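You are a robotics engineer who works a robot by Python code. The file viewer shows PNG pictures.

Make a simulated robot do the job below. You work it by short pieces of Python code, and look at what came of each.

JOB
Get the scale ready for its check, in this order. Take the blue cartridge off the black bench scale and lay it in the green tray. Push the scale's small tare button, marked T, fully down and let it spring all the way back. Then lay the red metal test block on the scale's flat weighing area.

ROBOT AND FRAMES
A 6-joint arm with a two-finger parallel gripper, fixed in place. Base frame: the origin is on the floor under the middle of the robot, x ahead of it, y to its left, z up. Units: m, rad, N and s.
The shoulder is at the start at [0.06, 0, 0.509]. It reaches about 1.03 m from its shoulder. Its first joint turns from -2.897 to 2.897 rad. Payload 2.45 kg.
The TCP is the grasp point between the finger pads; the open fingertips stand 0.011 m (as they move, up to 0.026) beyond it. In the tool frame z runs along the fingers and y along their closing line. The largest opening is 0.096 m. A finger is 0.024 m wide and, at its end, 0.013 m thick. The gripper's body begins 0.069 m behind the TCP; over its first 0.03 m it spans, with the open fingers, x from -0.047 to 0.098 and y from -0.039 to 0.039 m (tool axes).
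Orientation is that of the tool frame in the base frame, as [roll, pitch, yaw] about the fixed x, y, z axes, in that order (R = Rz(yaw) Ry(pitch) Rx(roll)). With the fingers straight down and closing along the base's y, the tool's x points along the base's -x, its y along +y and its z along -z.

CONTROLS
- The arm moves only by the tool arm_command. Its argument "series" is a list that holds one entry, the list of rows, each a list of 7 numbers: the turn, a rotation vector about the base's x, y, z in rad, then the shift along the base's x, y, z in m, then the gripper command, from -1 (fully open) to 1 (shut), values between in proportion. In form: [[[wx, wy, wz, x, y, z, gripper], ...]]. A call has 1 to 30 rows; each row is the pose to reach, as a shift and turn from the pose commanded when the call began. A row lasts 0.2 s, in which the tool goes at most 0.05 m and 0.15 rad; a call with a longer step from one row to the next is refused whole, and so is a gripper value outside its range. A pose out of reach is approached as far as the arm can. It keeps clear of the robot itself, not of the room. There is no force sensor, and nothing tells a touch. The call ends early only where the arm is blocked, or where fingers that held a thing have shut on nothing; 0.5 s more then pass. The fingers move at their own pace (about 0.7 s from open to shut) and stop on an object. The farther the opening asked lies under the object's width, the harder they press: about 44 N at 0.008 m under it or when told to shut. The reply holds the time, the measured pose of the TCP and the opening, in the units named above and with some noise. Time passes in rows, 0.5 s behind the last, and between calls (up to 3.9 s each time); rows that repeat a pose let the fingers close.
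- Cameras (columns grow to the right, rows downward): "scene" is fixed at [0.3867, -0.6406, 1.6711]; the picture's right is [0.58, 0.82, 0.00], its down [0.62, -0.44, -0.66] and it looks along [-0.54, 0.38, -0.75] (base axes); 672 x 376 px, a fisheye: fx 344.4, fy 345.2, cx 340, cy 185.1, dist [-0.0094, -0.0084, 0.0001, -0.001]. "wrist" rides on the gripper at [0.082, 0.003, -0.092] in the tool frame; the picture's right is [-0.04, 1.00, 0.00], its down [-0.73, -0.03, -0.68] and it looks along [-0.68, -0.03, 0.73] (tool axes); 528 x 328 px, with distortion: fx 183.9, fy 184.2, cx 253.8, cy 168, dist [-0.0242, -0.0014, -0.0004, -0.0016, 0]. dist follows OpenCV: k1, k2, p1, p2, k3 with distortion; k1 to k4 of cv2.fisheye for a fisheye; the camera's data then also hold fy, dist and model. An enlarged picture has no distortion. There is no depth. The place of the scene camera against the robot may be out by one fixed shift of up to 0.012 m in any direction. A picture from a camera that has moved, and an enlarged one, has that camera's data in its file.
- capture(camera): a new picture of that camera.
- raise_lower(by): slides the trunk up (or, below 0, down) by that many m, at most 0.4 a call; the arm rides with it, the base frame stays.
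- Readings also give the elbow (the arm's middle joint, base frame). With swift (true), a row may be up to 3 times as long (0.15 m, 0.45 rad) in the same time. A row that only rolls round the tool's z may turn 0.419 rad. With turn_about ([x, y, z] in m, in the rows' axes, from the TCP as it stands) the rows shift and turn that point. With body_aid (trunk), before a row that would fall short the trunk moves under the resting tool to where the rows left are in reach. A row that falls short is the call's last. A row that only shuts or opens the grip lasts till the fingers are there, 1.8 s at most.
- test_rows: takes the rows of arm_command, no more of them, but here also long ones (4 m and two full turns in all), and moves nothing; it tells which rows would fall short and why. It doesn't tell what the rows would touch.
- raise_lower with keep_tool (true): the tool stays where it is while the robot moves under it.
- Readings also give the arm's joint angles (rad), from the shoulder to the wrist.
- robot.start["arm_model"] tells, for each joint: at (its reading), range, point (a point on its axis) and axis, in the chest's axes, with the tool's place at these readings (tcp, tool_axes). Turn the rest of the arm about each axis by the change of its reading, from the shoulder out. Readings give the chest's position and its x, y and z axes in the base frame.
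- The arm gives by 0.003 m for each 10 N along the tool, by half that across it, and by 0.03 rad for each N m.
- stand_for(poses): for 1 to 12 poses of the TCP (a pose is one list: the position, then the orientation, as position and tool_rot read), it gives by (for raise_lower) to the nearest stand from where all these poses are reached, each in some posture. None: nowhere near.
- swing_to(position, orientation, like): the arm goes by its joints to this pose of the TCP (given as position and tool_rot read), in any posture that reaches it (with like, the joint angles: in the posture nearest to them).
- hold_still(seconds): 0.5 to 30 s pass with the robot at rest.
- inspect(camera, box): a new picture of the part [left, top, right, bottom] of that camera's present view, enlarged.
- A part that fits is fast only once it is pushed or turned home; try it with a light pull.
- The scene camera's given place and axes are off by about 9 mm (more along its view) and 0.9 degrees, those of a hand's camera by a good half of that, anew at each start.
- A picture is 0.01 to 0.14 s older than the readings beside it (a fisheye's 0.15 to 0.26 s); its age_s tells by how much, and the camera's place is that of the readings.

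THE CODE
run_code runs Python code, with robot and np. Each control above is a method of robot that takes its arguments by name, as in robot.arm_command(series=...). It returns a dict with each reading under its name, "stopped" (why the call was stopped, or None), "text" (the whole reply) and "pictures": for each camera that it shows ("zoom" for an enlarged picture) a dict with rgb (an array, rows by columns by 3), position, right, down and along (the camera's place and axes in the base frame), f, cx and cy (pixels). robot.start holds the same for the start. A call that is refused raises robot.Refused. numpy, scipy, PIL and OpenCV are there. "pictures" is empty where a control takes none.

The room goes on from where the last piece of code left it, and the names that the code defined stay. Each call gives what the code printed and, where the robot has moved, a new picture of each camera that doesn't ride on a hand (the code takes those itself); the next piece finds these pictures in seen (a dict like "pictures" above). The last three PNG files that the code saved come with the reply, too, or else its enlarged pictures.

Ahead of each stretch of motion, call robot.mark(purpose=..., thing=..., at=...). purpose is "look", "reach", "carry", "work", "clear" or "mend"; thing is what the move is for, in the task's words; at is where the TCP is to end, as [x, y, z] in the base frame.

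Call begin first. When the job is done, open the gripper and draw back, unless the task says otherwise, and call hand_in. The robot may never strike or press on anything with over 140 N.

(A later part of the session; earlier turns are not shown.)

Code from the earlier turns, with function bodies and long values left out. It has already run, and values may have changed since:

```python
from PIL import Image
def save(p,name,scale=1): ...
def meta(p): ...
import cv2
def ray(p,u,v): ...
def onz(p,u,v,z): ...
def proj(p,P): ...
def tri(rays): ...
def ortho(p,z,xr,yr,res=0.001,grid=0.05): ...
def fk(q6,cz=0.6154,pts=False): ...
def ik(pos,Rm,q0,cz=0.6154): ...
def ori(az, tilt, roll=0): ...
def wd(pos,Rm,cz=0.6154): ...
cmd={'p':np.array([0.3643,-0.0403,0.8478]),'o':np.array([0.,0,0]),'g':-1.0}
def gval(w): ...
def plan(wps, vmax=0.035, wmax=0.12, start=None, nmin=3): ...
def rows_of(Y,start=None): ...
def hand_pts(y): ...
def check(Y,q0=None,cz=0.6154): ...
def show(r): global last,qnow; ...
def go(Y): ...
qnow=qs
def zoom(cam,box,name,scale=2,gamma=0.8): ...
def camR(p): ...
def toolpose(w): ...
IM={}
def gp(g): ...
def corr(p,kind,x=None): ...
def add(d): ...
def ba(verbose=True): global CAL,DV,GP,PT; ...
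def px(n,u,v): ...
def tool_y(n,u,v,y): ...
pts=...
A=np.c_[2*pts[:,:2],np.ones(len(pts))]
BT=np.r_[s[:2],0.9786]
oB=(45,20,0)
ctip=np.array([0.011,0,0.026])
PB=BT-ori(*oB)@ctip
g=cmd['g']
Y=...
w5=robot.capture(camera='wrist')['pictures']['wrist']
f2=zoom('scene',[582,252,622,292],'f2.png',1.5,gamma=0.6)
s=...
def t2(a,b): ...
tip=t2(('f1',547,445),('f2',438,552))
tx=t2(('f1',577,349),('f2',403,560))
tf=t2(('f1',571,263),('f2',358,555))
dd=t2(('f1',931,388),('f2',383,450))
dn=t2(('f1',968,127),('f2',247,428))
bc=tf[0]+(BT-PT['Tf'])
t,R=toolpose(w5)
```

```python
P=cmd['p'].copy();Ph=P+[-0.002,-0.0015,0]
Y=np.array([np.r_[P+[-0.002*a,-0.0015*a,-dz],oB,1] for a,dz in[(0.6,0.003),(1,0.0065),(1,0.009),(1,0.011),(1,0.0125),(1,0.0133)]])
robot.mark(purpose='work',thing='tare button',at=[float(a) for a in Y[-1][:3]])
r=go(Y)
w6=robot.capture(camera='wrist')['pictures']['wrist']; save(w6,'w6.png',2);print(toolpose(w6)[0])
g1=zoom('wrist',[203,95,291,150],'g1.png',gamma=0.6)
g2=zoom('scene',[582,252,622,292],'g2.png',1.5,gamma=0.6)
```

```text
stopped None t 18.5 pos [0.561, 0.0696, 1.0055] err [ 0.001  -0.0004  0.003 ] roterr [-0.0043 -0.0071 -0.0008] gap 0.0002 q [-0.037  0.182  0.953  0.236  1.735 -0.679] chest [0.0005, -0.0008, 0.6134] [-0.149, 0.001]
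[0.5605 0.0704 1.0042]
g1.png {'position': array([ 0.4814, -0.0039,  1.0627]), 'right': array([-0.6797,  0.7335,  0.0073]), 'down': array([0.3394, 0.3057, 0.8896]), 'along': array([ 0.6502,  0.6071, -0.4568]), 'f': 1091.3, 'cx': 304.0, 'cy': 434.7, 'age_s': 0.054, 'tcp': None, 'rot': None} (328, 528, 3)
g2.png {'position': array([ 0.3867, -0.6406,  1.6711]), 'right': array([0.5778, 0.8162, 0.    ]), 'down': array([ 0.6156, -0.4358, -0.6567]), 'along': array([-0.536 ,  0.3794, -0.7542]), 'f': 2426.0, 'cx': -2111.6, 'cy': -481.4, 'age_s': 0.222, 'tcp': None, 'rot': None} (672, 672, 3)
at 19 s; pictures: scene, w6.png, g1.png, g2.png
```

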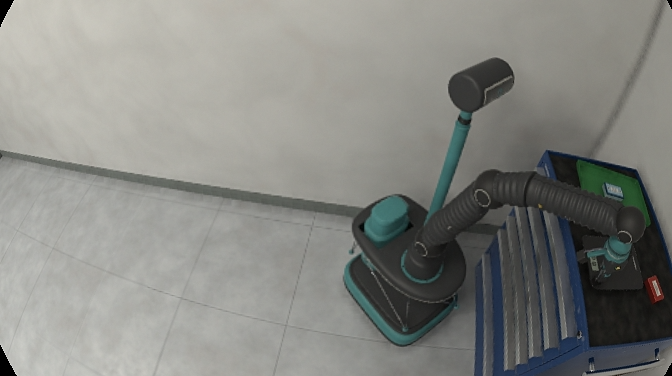

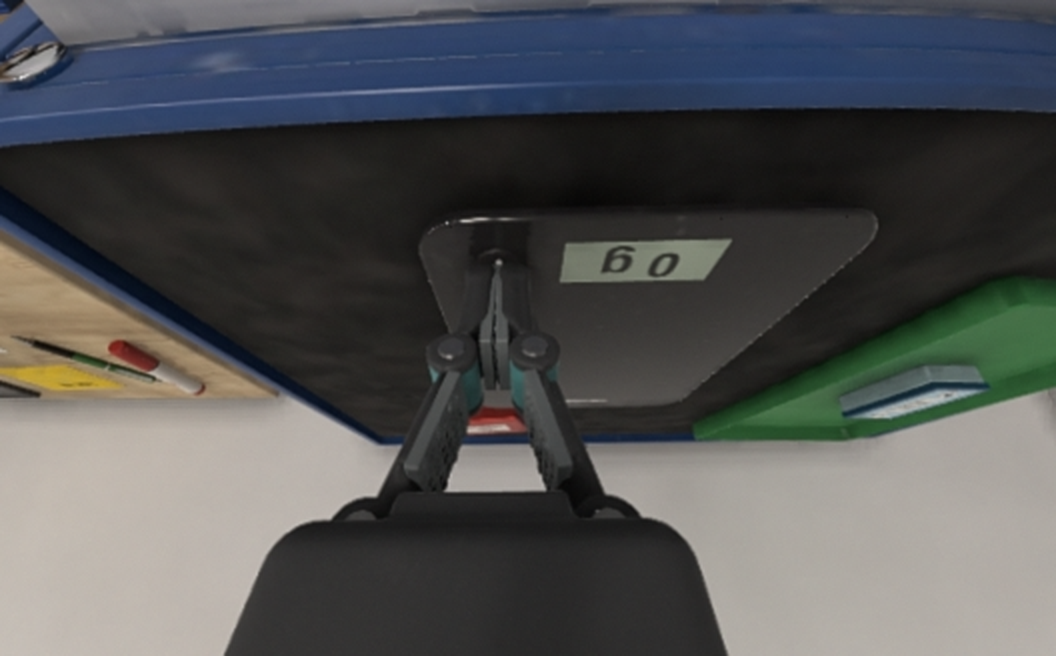

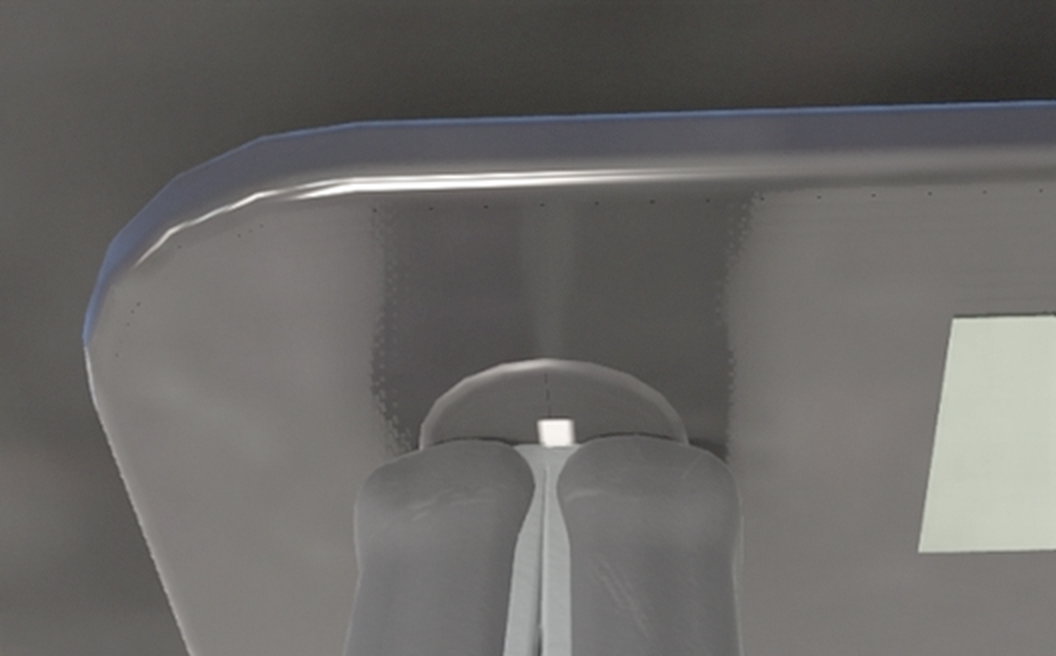

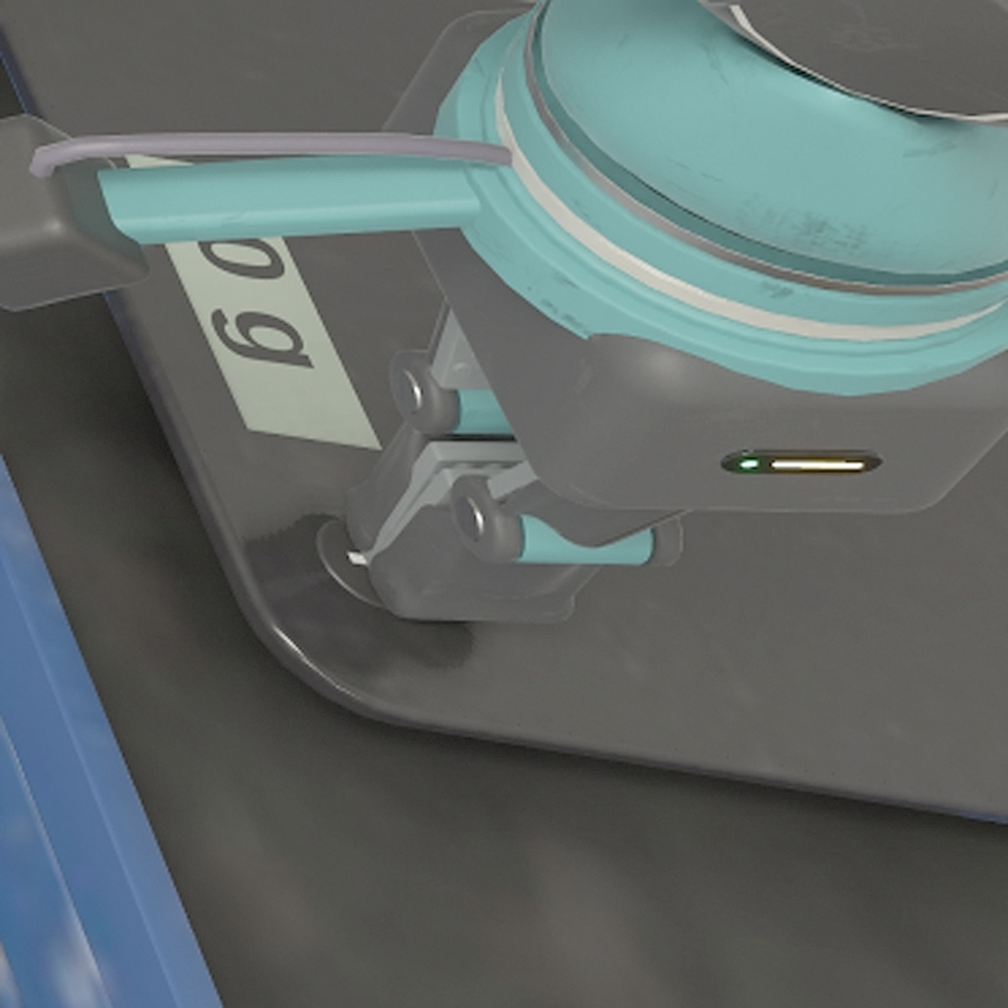

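```python
print((proj(corr(f2,'s'),PT['Tf']-[0,0,0.001])-proj(corr(f2,'s'),PT['Tf']))*1.5)
Y=np.array([np.r_[cmd['p']-[0,0,0.0012],oB,1]])
robot.mark(purpose='work',thing='tare button',at=[float(a) for a in Y[-1][:3]])
r=go(Y)
g3=zoom('wrist',[203,95,291,150],'g3.png',gamma=0.6);print(toolpose(g3)[0])
g4=zoom('scene',[582,252,622,292],'g4.png',1.5,gamma=0.6)
def crop(p,b,s): return cv2.resize((255*(p['rgb'][b[1]:b[3],b[0]:b[2]]/255.)**0.6).astype(np.uint8),None,fx=s,fy=s,interpolation=cv2.INTER_CUBIC)
Image.fromarray(np.vstack([crop(p,(170,340,330,400),6) for p in(f2,g2,g4)])).save('cmp.png')
```

```text
[[-3.7926  1.98  ]]
stopped None t 19.0 pos [0.5609, 0.0696, 1.0053] err [ 0.0009 -0.0004  0.004 ] roterr [-0.0035 -0.0105 -0.0015] gap 0.0002 q [-0.037  0.18   0.956  0.236  1.731 -0.681] chest [0.0004, -0.0008, 0.6134] [-0.149, 0.001]
g3.png {'position': array([ 0.4814, -0.0049,  1.062 ]), 'right': array([-0.6804,  0.7328,  0.0055]), 'down': array([0.3352, 0.3046, 0.8916]), 'along': array([ 0.6516,  0.6084, -0.4529]), 'f': 1091.3, 'cx': 304.0, 'cy': 434.7, 'age_s': 0.037, 'tcp': None, 'rot': None} (328, 528, 3)
[0.5607 0.0695 1.0039]
g4.png {'position': array([ 0.3867, -0.6406,  1.6711]), 'right': array([0.5778, 0.8162, 0.    ]), 'down': array([ 0.6156, -0.4358, -0.6567]), 'along': array([-0.536 ,  0.3794, -0.7542]), 'f': 2426.0, 'cx': -2111.6, 'cy': -481.4, 'age_s': 0.239, 'tcp': None, 'rot': None} (672, 672, 3)
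at 19 s; pictures: scene, g3.png, g4.png, cmp.png
```

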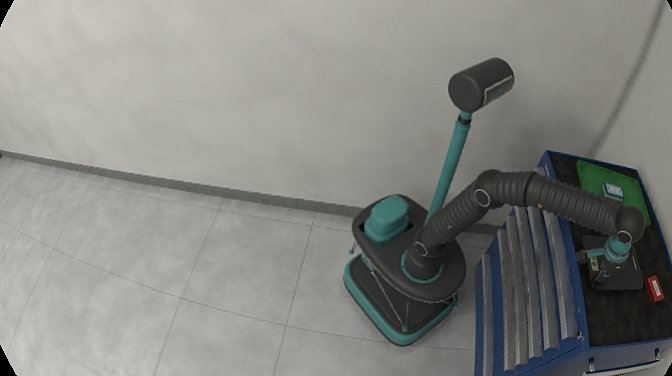

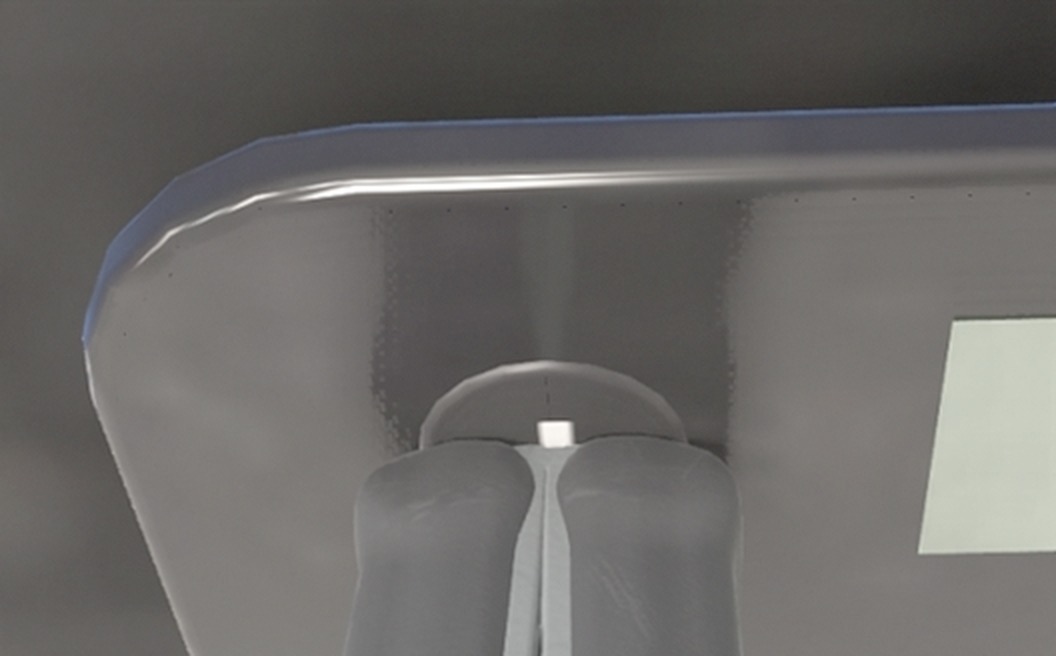

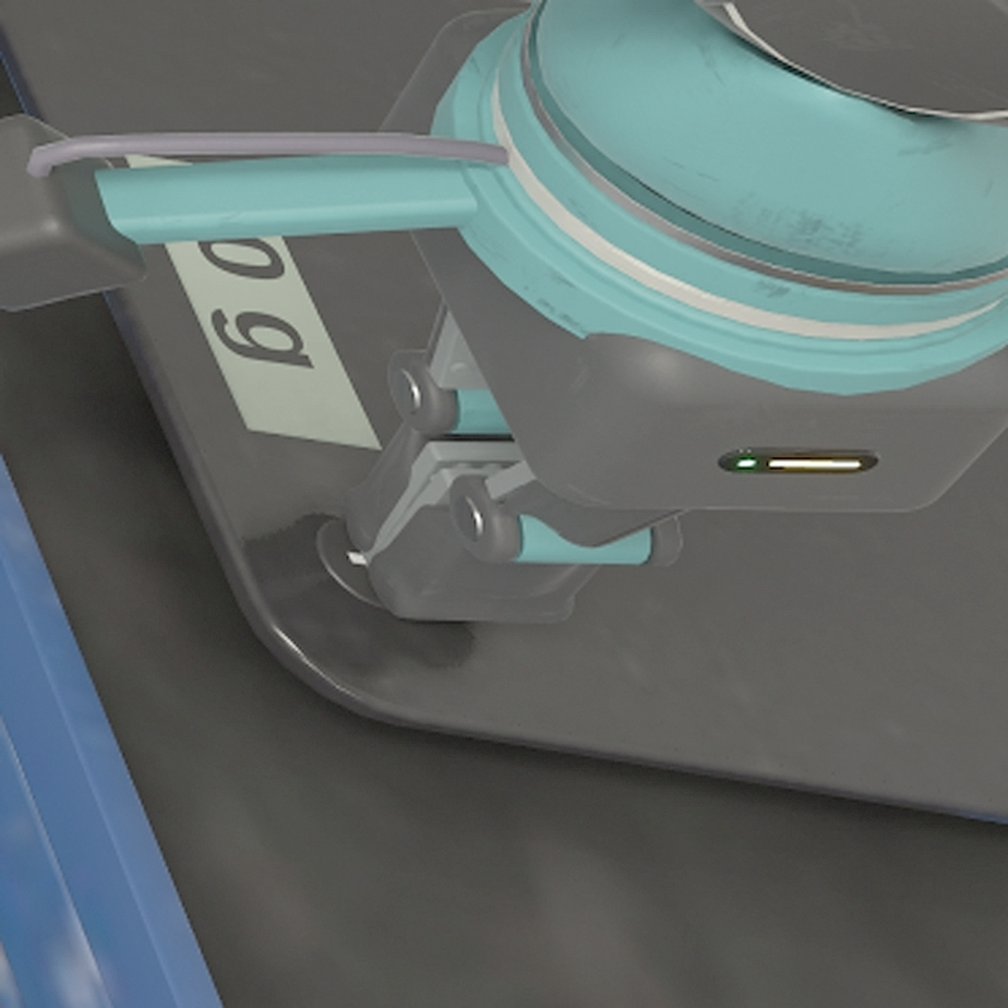

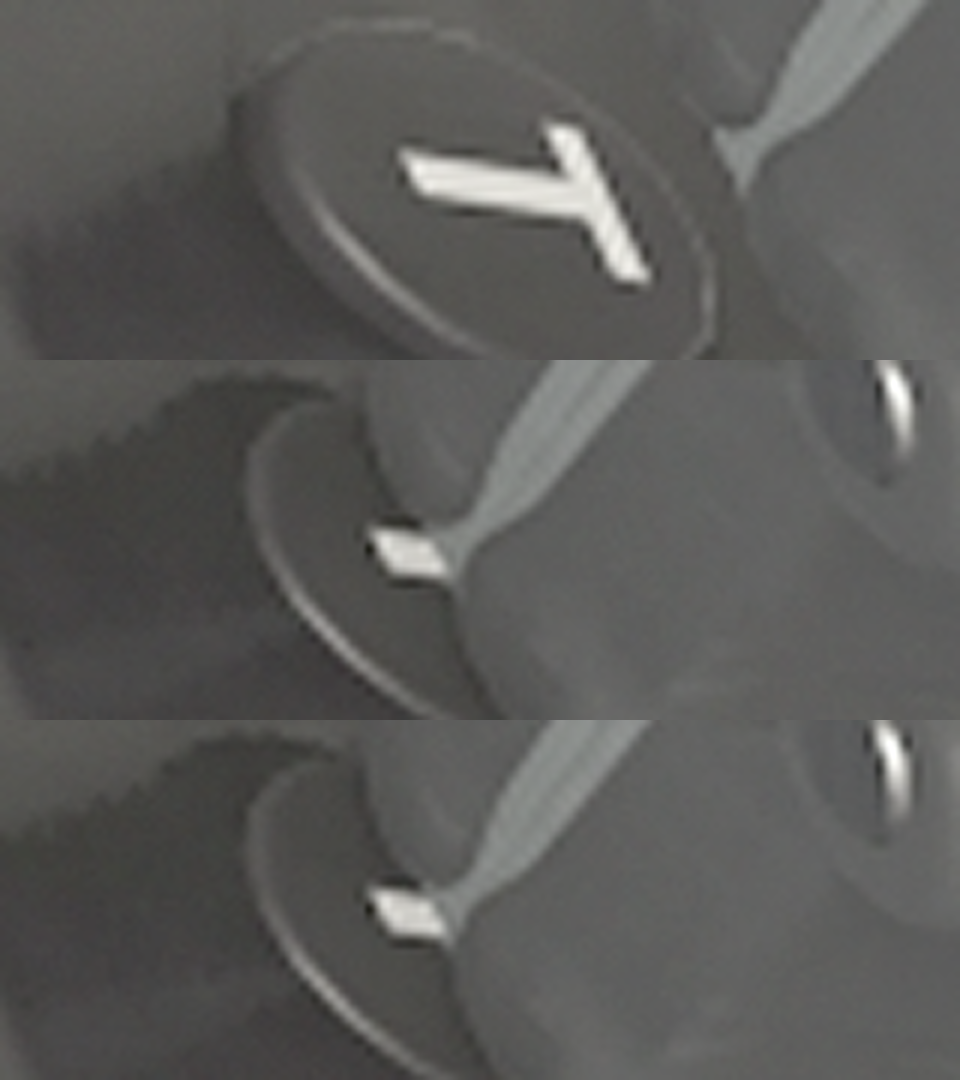

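```python
def tray_(n,u,v):
    o,d=ray(*px(n,u,v));t,R=toolpose(IM[n][3]);return R.T@(o-t),R.T@d
print('box low',tri([tray_('a3',665,338),tray_('z6',537,689),tray_('c2',655,388),tray_('d5',326,450)]))
print('box up',tri([tray_('a3',691,249),tray_('z6',596,632),tray_('c2',689,340),tray_('d5',360,349)]))
E0=onz(*px('z2',408,450),0.966);E1=onz(*px('z0',35,97),0.966);print(E0,E1)
ed=(E1-E0)/np.linalg.norm(E1-E0);H0=PT['h6'];H1=H0+ed*0.62
SC=np.array([onz(*px('d2',*a),0.976) for a in[(24,245),(50,212),(580,281),(645,322),(884,695),(885,720),(860,731),(250,637),(180,590)]]);print(SC)
def segd(a,b,c,d):
    s=np.linspace(0,1,120)[:,None];A=a+s*(b-a);B=c+s*(d-c);return np.linalg.norm(A[:,None]-B[None],axis=2).min()
def armclear(q,cz=0.6134):
    p,R,P=fk(q,cz,True);d=(P[4]-P[3]);d/=np.linalg.norm(d);f0=P[4]-0.384*d
    return np.array([segd(f0,P[4],E0,E1),segd(P[2],P[2],E0,E1),segd(P[1],P[2],H0,H1)])
BC=np.mean([PT[k] for k in('BNL','BFL','BFR','BNR')],0);print(BC,np.mean([PT[k] for k in('bNL','bFL','bFR','bNR')],0))
for a,b in(('BNL','BNR'),('BFL','BFR'),('bNL','bNR'),('bFL','bFR'),('BNL','BFL'),('BNR','BFR')):
    d=PT[b]-PT[a];print(a,b,np.linalg.norm(d),np.degrees(np.arctan2(d[1],d[0])))
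print('now',armclear(qnow),fk(qnow,0.6134,True)[2][2],last['elbow'])
for az,q6 in((-32.2,-2),(57.8,2.3)):
    for th in(48,50,53,56,60,65):
        u=np.array([np.cos(np.radians(az)),np.sin(np.radians(az)),0]);P=np.r_[BC[:2],0.981]-0.009*u
        q,e=ik(P,ori(az,th,180),[-0.3,0.5,0.8,0,1.5,q6],0.6134);print(az,th,q,round(e,4),round(wd(P,ori(az,th,180),0.6134),3),armclear(q))
```

```text
box low (array([-0.0477, -0.0144, -0.0813]), [0.0008197667041926661, 0.0007389434451450364, 0.0013968304256755583, 0.0014237900645542754])
box up (array([-0.0469, -0.0153, -0.1159]), [0.000802214458650944, 0.0004104189411862259, 0.001109086178632718, 0.0014017101039788776])
[ 0.649  -0.1171  0.966 ] [0.1772 0.3658 0.966 ]
[[0.4562 0.1362 0.976 ]
 [0.4548 0.1599 0.976 ]
 [0.5887 0.2952 0.976 ]
 [0.6099 0.2948 0.976 ]
 [0.709  0.1956 0.976 ]
 [0.7119 0.1857 0.976 ]
 [0.7084 0.1745 0.976 ]
 [0.5772 0.0428 0.976 ]
 [0.5557 0.0405 0.976 ]]
[0.7604 0.2284 0.9768] [0.7613 0.2286 0.978 ]
BNL BNR 0.0771814441162777 -32.20316927871248
BFL BFR 0.07783896395811508 -32.2932698985919
bNL bNR 0.04983732509247437 -31.54392132524672
bFL bFR 0.050658202541216585 -31.63500535834767
BNL BFL 0.04855452713450122 58.49377896935541
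BNR BFR 0.04842883916857842 57.71778328867674
now [0.215  0.2599 0.2449] [0.1738 0.0042 1.0155] [0.1746, 0.0022, 1.0161]
-32.2 48 [-0.5266  0.7955  0.2001 -0.7231  1.6172 -2.3004] 0.0145 0.822 [0.0216 0.0932 0.0433]
-32.2 50 [-0.5333  0.7996  0.2001 -0.7519  1.6034 -2.2951] 0.0101 0.816 [0.0239 0.0941 0.0447]
-32.2 53 [-0.543   0.8061  0.2001 -0.7952  1.5829 -2.286 ] 0.0035 0.808 [0.0275 0.0956 0.047 ]
-32.2 56 [-0.5524  0.7185  0.3975 -0.8431  1.4881 -2.1989] 0.0 0.8 [0.0011 0.0786 0.0262]
-32.2 60 [-0.5641  0.6393  0.584  -0.9186  1.3898 -2.1006] 0.0 0.789 [0.0228 0.078  0.0405]
-32.2 65 [-0.577   0.5837  0.7306 -1.0205  1.3081 -1.999 ] 0.0 0.776 [0.0347 0.0864 0.06  ]
57.8 48 [-0.1334  0.7002  0.3568  0.6098  1.485   2.4059] 0.0 0.801 [0.046  0.1167 0.0762]
57.8 50 [-0.127   0.637   0.4947  0.6432  1.4025  2.354 ] 0.0 0.795 [0.0611 0.1237 0.0914]
57.8 53 [-0.1178  0.5799  0.6245  0.6971  1.315   2.2928] 0.0 0.786 [0.0725 0.1349 0.1091]
57.8 56 [-0.1091  0.5387  0.7228  0.7553  1.2442  2.2346] 0.0 0.777 [0.0785 0.1453 0.1233]
57.8 60 [-0.0983  0.4966  0.8297  0.8396  1.1655  2.1554] 0.0 0.764 [0.0817 0.1574 0.1384]
57.8 65 [-0.0863  0.4571  0.9403  0.9555  1.0859  2.0498] 0.0 0.75 [0.0802 0.1698 0.153 ]
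at 19 s; pictures: none, as the robot has not moved
```

```python
h0=zoom('scene',[440,140,580,280],'h0.png',1.5,gamma=0.6)
im=np.ascontiguousarray(np.array(Image.open('h0.png')))
p,R,P=fk(qnow,0.6134,True);d=(P[4]-P[3]);d/=np.linalg.norm(d);f0=P[4]-0.384*d;pc=corr(h0,'s')
for s in np.arange(0,0.33,0.04):
    X=f0+s*d;n=np.cross(d,X-pc['position']);n/=np.linalg.norm(n)
    for rr,c in((0,(255,0,0)),(.04,(255,255,0)),(-.04,(255,255,0)),(.055,(0,255,0)),(-.055,(0,255,0))): cv2.circle(im,tuple(int(a) for a in proj(pc,X+rr*n)[0]*1.5),3,c,-1)
Image.fromarray(im).save('h0.png')
AZ=58.0;TH=55;u=np.array([np.cos(np.radians(AZ)),np.sin(np.radians(AZ)),0]);oK=(AZ,TH,-180)
PK=np.array([0.7608,0.2285,0.9807])-0.005*u;PRE=PK-0.06*ori(*oK)[:,2]+[0,0,0.005];print(PK,PRE)
P0_=cmd['p'].copy()
Yup=np.array([np.r_[P0_+[0,0,dz],oB,1] for dz in(0.006,0.018)])
st={'p':Yup[-1][:3],'o':Yup[-1][3:6],'g':1}
Y=plan([(P0_+[0.004,0.003,0.042],(46,23,-10),1),((0.64,0.11,1.06),(52,42,-100),-0.4),((0.705,0.158,1.04),(57,53.5,-168),-1),(PRE,oK,-1)],start=st,wmax=0.135,vmax=0.02)
YK=np.vstack([Yup,Y]);check(YK,cz=0.6134);print(len(YK))
q=qnow
for y in YK[-6:]:
    q,e=ik(y[:3],ori(*y[3:6]),[-0.1,0.5,0.8,0.5,1.4,2],0.6134);print(armclear(q))
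print(robot.test_rows(series=[rows_of(YK)])['text'])
```

```text
h0.png {'position': array([ 0.3867, -0.6406,  1.6711]), 'right': array([0.5778, 0.8162, 0.    ]), 'down': array([ 0.6156, -0.4358, -0.6567]), 'along': array([-0.536 ,  0.3794, -0.7542]), 'f': 1166.9, 'cx': -349.9, 'cy': 227.4, 'age_s': 0.239, 'tcp': None, 'rot': None} (672, 672, 3)
[0.7582 0.2243 0.9807] [0.7321 0.1826 1.0201]
[ 0.56   0.07   1.007 45.    20.     0.     1.   ] q [-0.04  0.19  0.94  0.24  1.75 -0.67] e0.0000 wd0.750 tip z 0.981 body [ 0.506 -0.039  1.039]
[ 0.56   0.07   1.019 45.    20.     0.     1.   ] q [-0.04  0.21  0.87  0.24  1.79 -0.66] e0.0000 wd0.759 tip z 0.993 body [ 0.506 -0.039  1.051]
[ 0.561  0.071  1.027 45.275 20.819 -2.621  1.   ] q [-0.03  0.22  0.83  0.25  1.81 -0.62] e0.0000 wd0.764 tip z 1.000 body [ 0.503 -0.037  1.056]
[ 0.563  0.072  1.041 45.838 22.505 -8.179  1.   ] q [-0.03  0.25  0.76  0.28  1.84 -0.52] e0.0000 wd0.773 tip z 1.014 body [ 0.496 -0.032  1.066]
[  0.567   0.075   1.046  46.486  24.511 -15.924   0.987] q [-0.02  0.25  0.75  0.31  1.82 -0.39] e0.0000 wd0.774 tip z 1.018 body [ 0.489 -0.022  1.065]
[  0.572   0.078   1.049  47.079  26.401 -23.641   0.933] q [-0.01  0.25  0.75  0.34  1.8  -0.26] e0.0000 wd0.774 tip z 1.020 body [ 0.484 -0.012  1.064]
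[  0.577   0.08    1.051  47.631  28.204 -31.337   0.845] q [-0.01  0.26  0.74  0.36  1.78 -0.14] e0.0000 wd0.775 tip z 1.021 body [0.481 0.    1.063]
[  0.583   0.083   1.053  48.151  29.929 -39.015   0.729] q [-0.    0.27  0.73  0.39  1.76 -0.01] e0.0000 wd0.776 tip z 1.022 body [0.479 0.013 1.063]
[  0.59    0.086   1.055  48.645  31.587 -46.68    0.592] q [0.   0.28 0.73 0.41 1.74 0.12] e0.0000 wd0.776 tip z 1.022 body [0.479 0.027 1.064]
[  0.597   0.089   1.057  49.122  33.186 -54.335   0.44 ] q [0.01 0.29 0.72 0.43 1.72 0.24] e0.0000 wd0.777 tip z 1.021 body [0.48  0.042 1.066]
[  0.604   0.092   1.058  49.588  34.736 -61.985   0.28 ] q [0.01 0.3  0.71 0.46 1.7  0.37] e0.0000 wd0.778 tip z 1.020 body [0.484 0.056 1.069]
[  0.611   0.095   1.059  50.052  36.245 -69.634   0.12 ] q [0.01 0.31 0.7  0.48 1.69 0.5 ] e0.0000 wd0.779 tip z 1.018 body [0.488 0.071 1.072]
[  0.619   0.099   1.059  50.519  37.723 -77.285  -0.036] q [0.01 0.32 0.69 0.5  1.67 0.63] e0.0000 wd0.780 tip z 1.016 body [0.495 0.085 1.077]
[  0.626   0.102   1.06   50.998  39.177 -84.941  -0.179] q [0.01 0.33 0.68 0.52 1.65 0.75] e0.0000 wd0.781 tip z 1.014 body [0.502 0.099 1.083]
[  0.633   0.106   1.06   51.496  40.618 -92.607  -0.304] q [0.01 0.35 0.67 0.54 1.63 0.88] e0.0000 wd0.782 tip z 1.013 body [0.621 0.019 1.086]
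[   0.64     0.11     1.06    52.02    42.053 -100.283   -0.403] q [0.01 0.36 0.66 0.56 1.62 1.  ] e0.0000 wd0.783 tip z 1.010 body [0.621 0.022 1.08 ]
[   0.647    0.114    1.06    52.56    43.476 -107.965   -0.49 ] q [0.01 0.37 0.66 0.58 1.6  1.13] e0.0000 wd0.783 tip z 1.008 body [0.621 0.027 1.074]
[   0.653    0.118    1.059   53.105   44.877 -115.644   -0.578] q [0.01 0.37 0.66 0.61 1.57 1.25] e0.0000 wd0.783 tip z 1.006 body [0.621 0.033 1.069]
[   0.659    0.122    1.058   53.655   46.253 -123.321   -0.664] q [0.01 0.38 0.67 0.63 1.55 1.37] e0.0000 wd0.782 tip z 1.004 body [0.62  0.039 1.063]
[   0.665    0.127    1.056   54.209   47.601 -130.996   -0.747] q [0.01 0.39 0.68 0.65 1.53 1.49] e0.0000 wd0.781 tip z 1.003 body [0.62  0.047 1.058]
[   0.672    0.132    1.054   54.77    48.919 -138.671   -0.824] q [0.01 0.39 0.68 0.67 1.5  1.61] e0.0000 wd0.780 tip z 1.003 body [0.62  0.055 1.053]
[   0.679    0.137    1.051   55.338   50.198 -146.347   -0.893] q [0.01 0.4  0.69 0.69 1.48 1.73] e0.0000 wd0.780 tip z 1.003 body [0.621 0.065 1.048]
[   0.687    0.143    1.048   55.915   51.432 -154.026   -0.95 ] q [-0.    0.42  0.69  0.71  1.46  1.85] e0.0000 wd0.780 tip z 1.004 body [0.624 0.076 1.044]
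[   0.696    0.151    1.044   56.505   52.605 -161.713   -0.988] q [-0.01  0.43  0.68  0.73  1.44  1.97] e0.0000 wd0.781 tip z 1.005 body [0.628 0.089 1.041]
[   0.707    0.16     1.039   57.113   53.691 -169.413   -1.   ] q [-0.02  0.46  0.66  0.74  1.42  2.1 ] e0.0000 wd0.783 tip z 1.006 body [0.635 0.103 1.037]
[   0.72     0.171    1.03    57.6     54.451 -175.316   -1.   ] q [-0.03  0.49  0.64  0.75  1.4   2.2 ] e0.0000 wd0.784 tip z 1.002 body [0.645 0.118 1.029]
[   0.728    0.179    1.023   57.868   54.826 -178.466   -1.   ] q [-0.04  0.51  0.63  0.75  1.38  2.25] e0.0000 wd0.785 tip z 0.998 body [0.651 0.128 1.024]
[   0.732    0.183    1.02    58.      55.    -180.      -1.   ] q [-0.05  0.52  0.63  0.75  1.38  2.27] e0.0000 wd0.786 tip z 0.997 body [0.655 0.132 1.021]
28
[0.1574 0.1934 0.1779]
[0.1485 0.1872 0.1709]
[0.1366 0.178  0.1603]
[0.1224 0.168  0.1487]
[0.113  0.1615 0.141 ]
[0.1081 0.1581 0.1369]
every row is in reach
at 19 s; pictures: scene, h0.png
```

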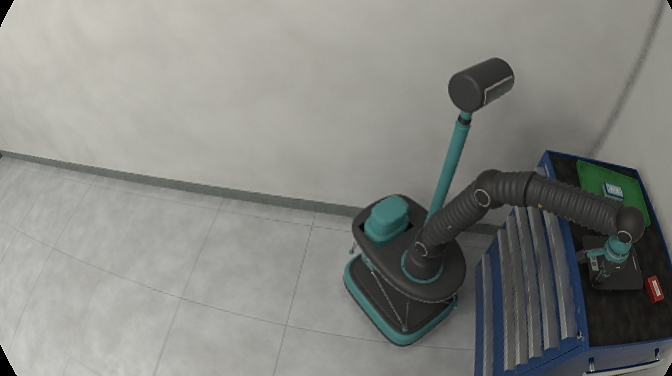

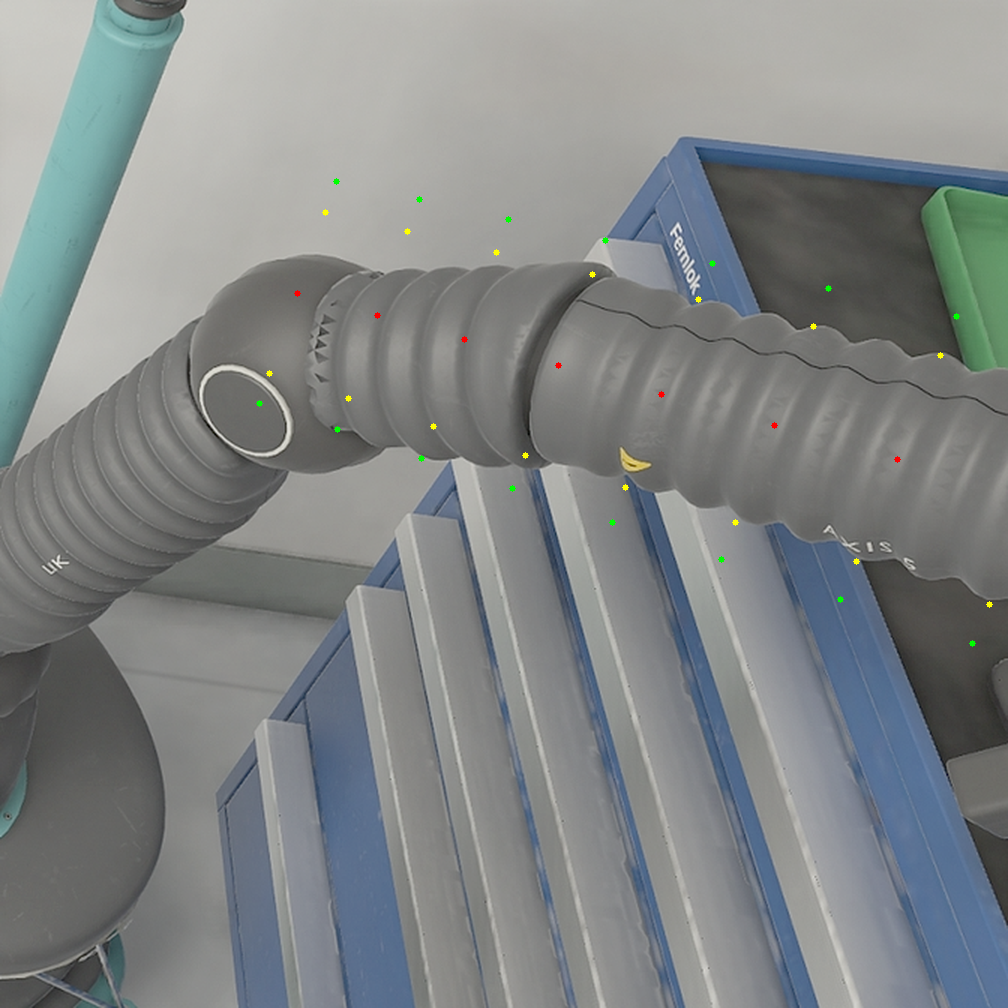

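```python
robot.mark(purpose='clear',thing='tare button',at=[float(a) for a in Yup[-1][:3]])
r=go(Yup)
g5=zoom('scene',[582,252,622,292],'g5.png',1.5,gamma=0.6)
Image.fromarray(np.vstack([crop(p,(170,340,330,400),6) for p in(f2,g5)])).save('cmp.png')
robot.mark(purpose='reach',thing='red metal test block',at=[float(a) for a in PK])
r=go(Y)
w7=robot.capture(camera='wrist')['pictures']['wrist']; save(w7,'w7.png',2);print(toolpose(w7)[0])
h1=zoom('scene',[592,235,672,315],'h1.png',1.5,gamma=0.7)
```

```text
stopped None t 19.7 pos [0.5595, 0.0706, 1.0196] err [-0.0005  0.0006  0.0003] roterr [-0.0038 -0.0009  0.001 ] gap 0.0002 q [-0.038  0.209  0.871  0.237  1.792 -0.665] chest [0.0005, -0.0007, 0.6132] [-0.149, 0.001]
g5.png {'position': array([ 0.3867, -0.6406,  1.6711]), 'right': array([0.5778, 0.8162, 0.    ]), 'down': array([ 0.6156, -0.4358, -0.6567]), 'along': array([-0.536 ,  0.3794, -0.7542]), 'f': 2426.0, 'cx': -2111.6, 'cy': -481.4, 'age_s': 0.223, 'tcp': None, 'rot': None} (672, 672, 3)
stopped None t 25.4 pos [0.7326, 0.1836, 1.0196] err [ 0.0005  0.001  -0.0005] roterr [ 0.0015 -0.0053  0.0023] gap 0.0949 q [-0.051  0.518  0.637  0.757  1.37   2.265] chest [0.0005, -0.0007, 0.6133] [-0.149, 0.001]
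[0.7324 0.1847 1.0207]
h1.png {'position': array([ 0.3867, -0.6406,  1.6711]), 'right': array([0.5778, 0.8162, 0.    ]), 'down': array([ 0.6156, -0.4358, -0.6567]), 'along': array([-0.536 ,  0.3794, -0.7542]), 'f': 908.3, 'cx': -833.2, 'cy': -40.3, 'age_s': 0.242, 'tcp': None, 'rot': None} (672, 672, 3)
at 25 s; pictures: scene, cmp.png, w7.png, h1.png
```

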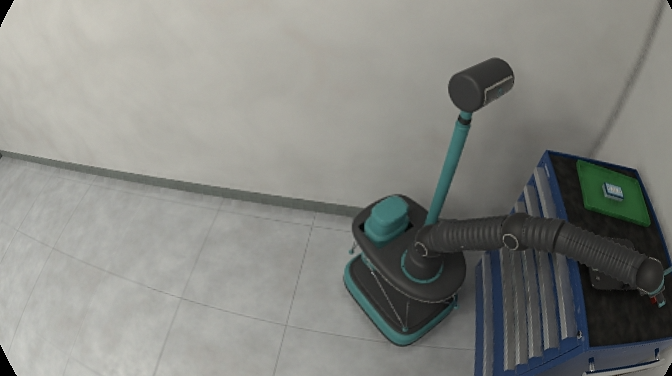

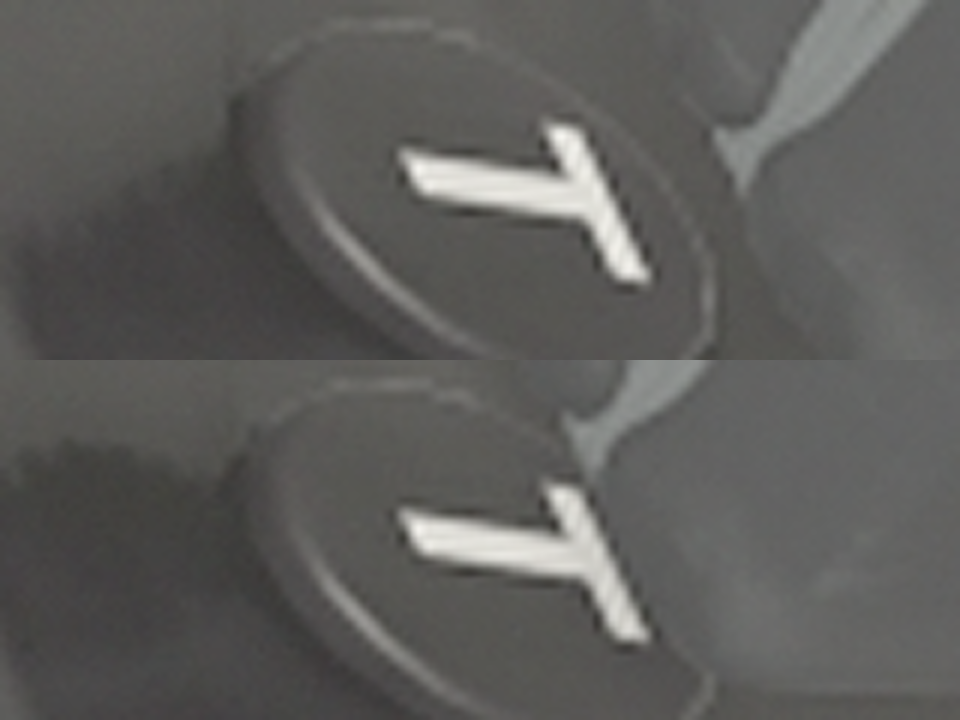

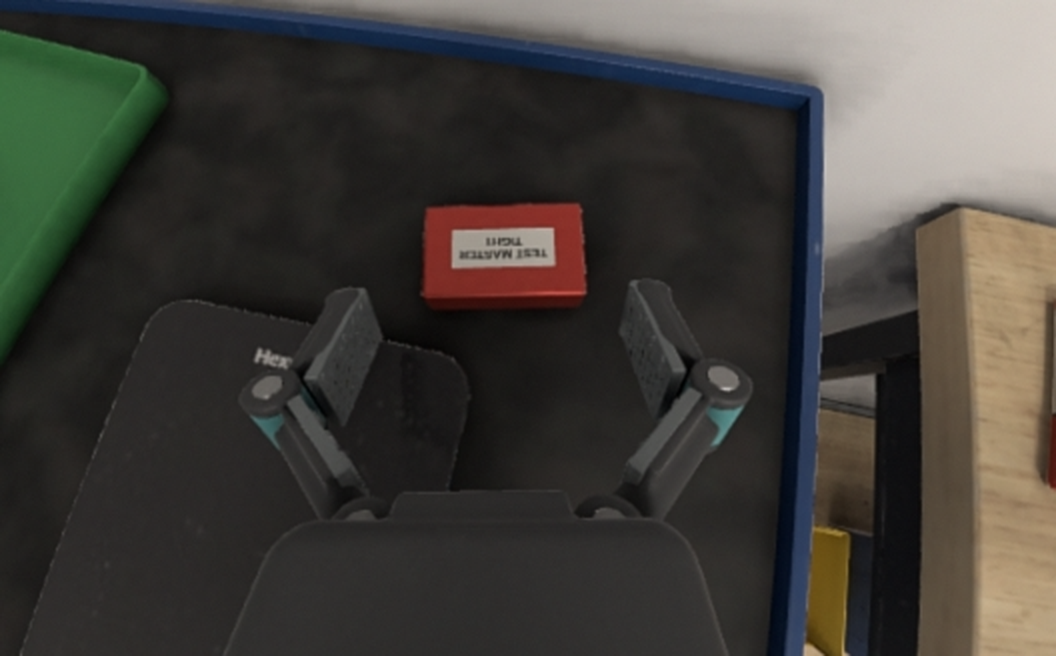

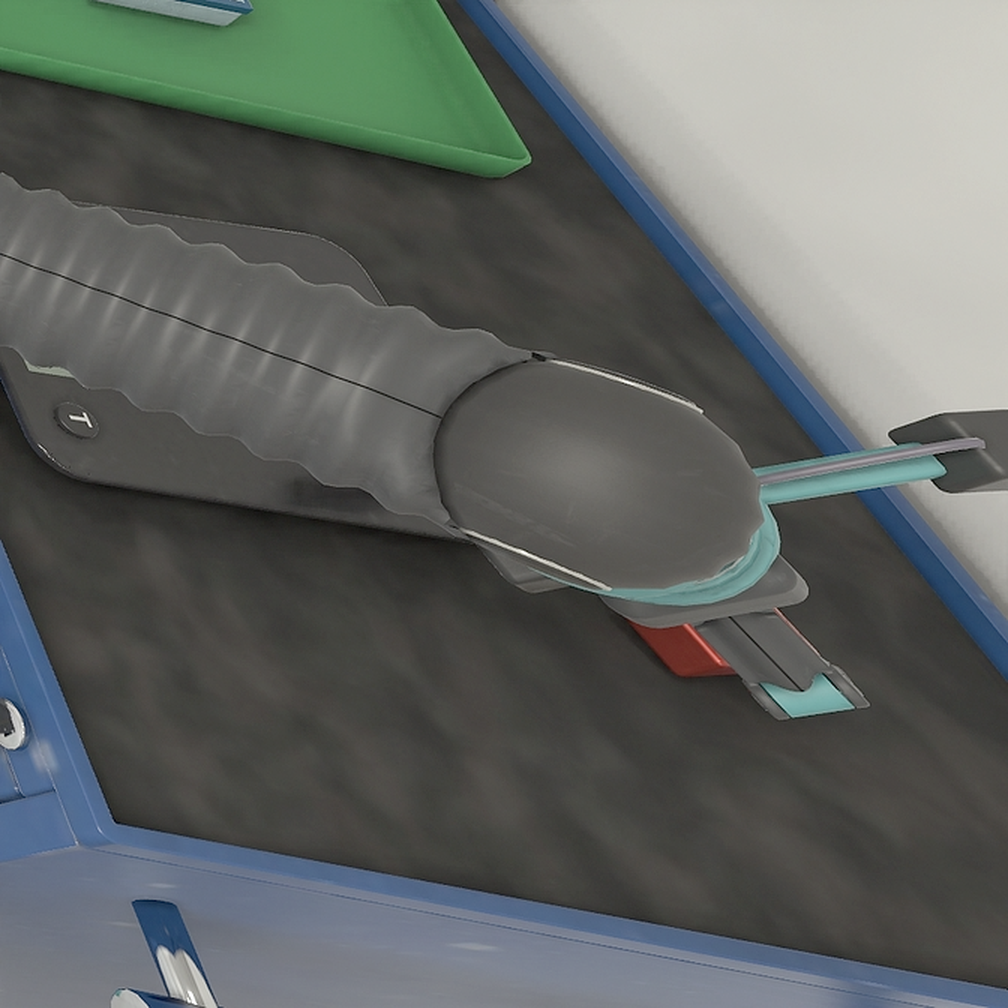

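```python
h2=zoom('wrist',[197,94,307,162],'h2.png')
for n in('bNL','bFL','bFR','bNR','BNL','BFL','BFR','BNR'): print(n,(proj(corr(h2,'w'),PT[n])[0]+.5)*2-.5)
```

```text
h2.png {'position': array([0.7195, 0.1587, 1.1405]), 'right': array([ 0.837 , -0.5463, -0.0312]), 'down': array([-0.5395, -0.8144, -0.2136]), 'along': array([ 0.0914,  0.1956, -0.9764]), 'f': 878.0, 'cx': 272.0, 'cy': 355.8, 'age_s': 0.04, 'tcp': None, 'rot': None} (328, 528, 3)
bNL [286.4381 392.1054]
bFL [292.7762 214.9282]
bFR [772.96   198.3711]
bNR [770.8376 376.0438]
BNL [150.385  533.0279]
BFL [163.413  107.8388]
BFR [884.8306  87.4714]
BNR [909.7535 517.1888]
at 25 s; pictures: h2.png
```

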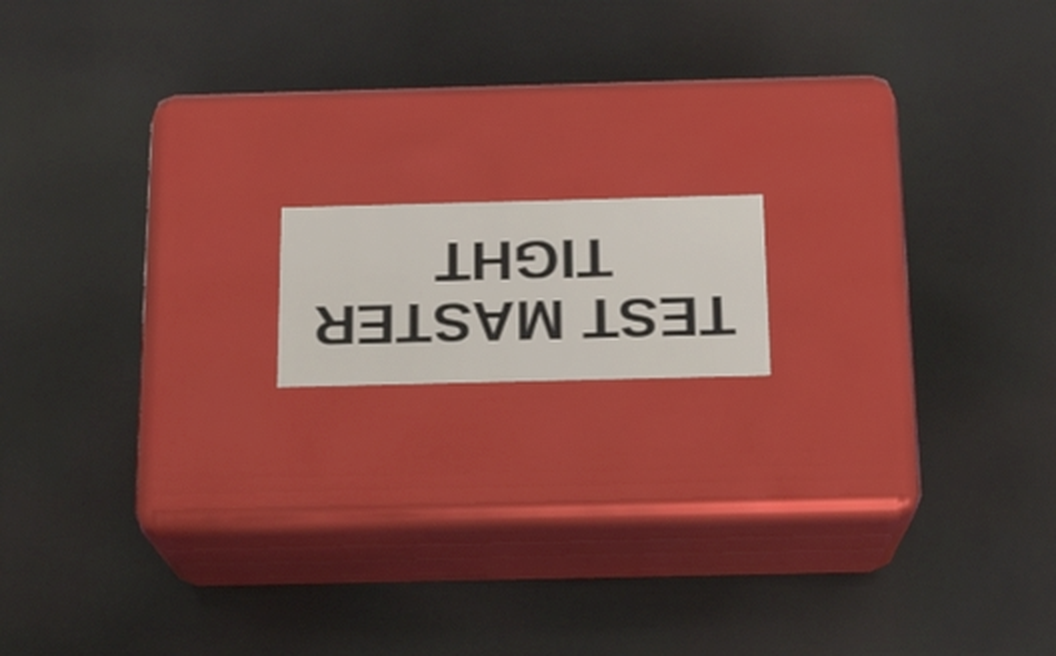

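```python
Y=plan([(PK,oK,-1)],vmax=0.018)
q,e=ik(PK,ori(*oK),qnow,0.6134);print(q,armclear(q))
Y=np.vstack([Y,np.r_[Y[-1][:6],gval(0.068)]])
robot.mark(purpose='reach',thing='red metal test block',at=[float(a) for a in PK])
r=go(Y)
w8=robot.capture(camera='wrist')['pictures']['wrist']; save(w8,'w8.png',2);print(toolpose(w8)[0])
i1=zoom('wrist',[160,100,340,212],'i1.png')
i2=zoom('scene',[612,255,672,315],'i2.png',1.5,gamma=0.7)
```

```text
[-0.1165  0.5667  0.6665  0.7327  1.2735  2.262 ] [0.0729 0.1379 0.1134]
stopped None t 27.7 pos [0.7593, 0.2248, 0.9803] err [ 0.0011  0.0005 -0.0004] roterr [ 0.0016 -0.0014  0.0042] gap 0.08 q [-0.117  0.565  0.672  0.737  1.272  2.257] chest [0.0005, -0.0007, 0.6133] [-0.149, 0.001]
[0.7582 0.2254 0.9779]
i1.png {'position': array([0.7455, 0.1995, 1.0978]), 'right': array([ 0.8369, -0.5465, -0.0315]), 'down': array([-0.5399, -0.8146, -0.2123]), 'along': array([ 0.0903,  0.1947, -0.9767]), 'f': 534.8, 'cx': 274.4, 'cy': 199.3, 'age_s': 0.024, 'tcp': None, 'rot': None} (328, 528, 3)
i2.png {'position': array([ 0.3867, -0.6406,  1.6711]), 'right': array([0.5778, 0.8162, 0.    ]), 'down': array([ 0.6156, -0.4358, -0.6567]), 'along': array([-0.536 ,  0.3794, -0.7542]), 'f': 1100.3, 'cx': -1151.4, 'cy': -167.5, 'age_s': 0.226, 'tcp': None, 'rot': None} (672, 672, 3)
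at 28 s; pictures: scene, w8.png, i1.png, i2.png
```

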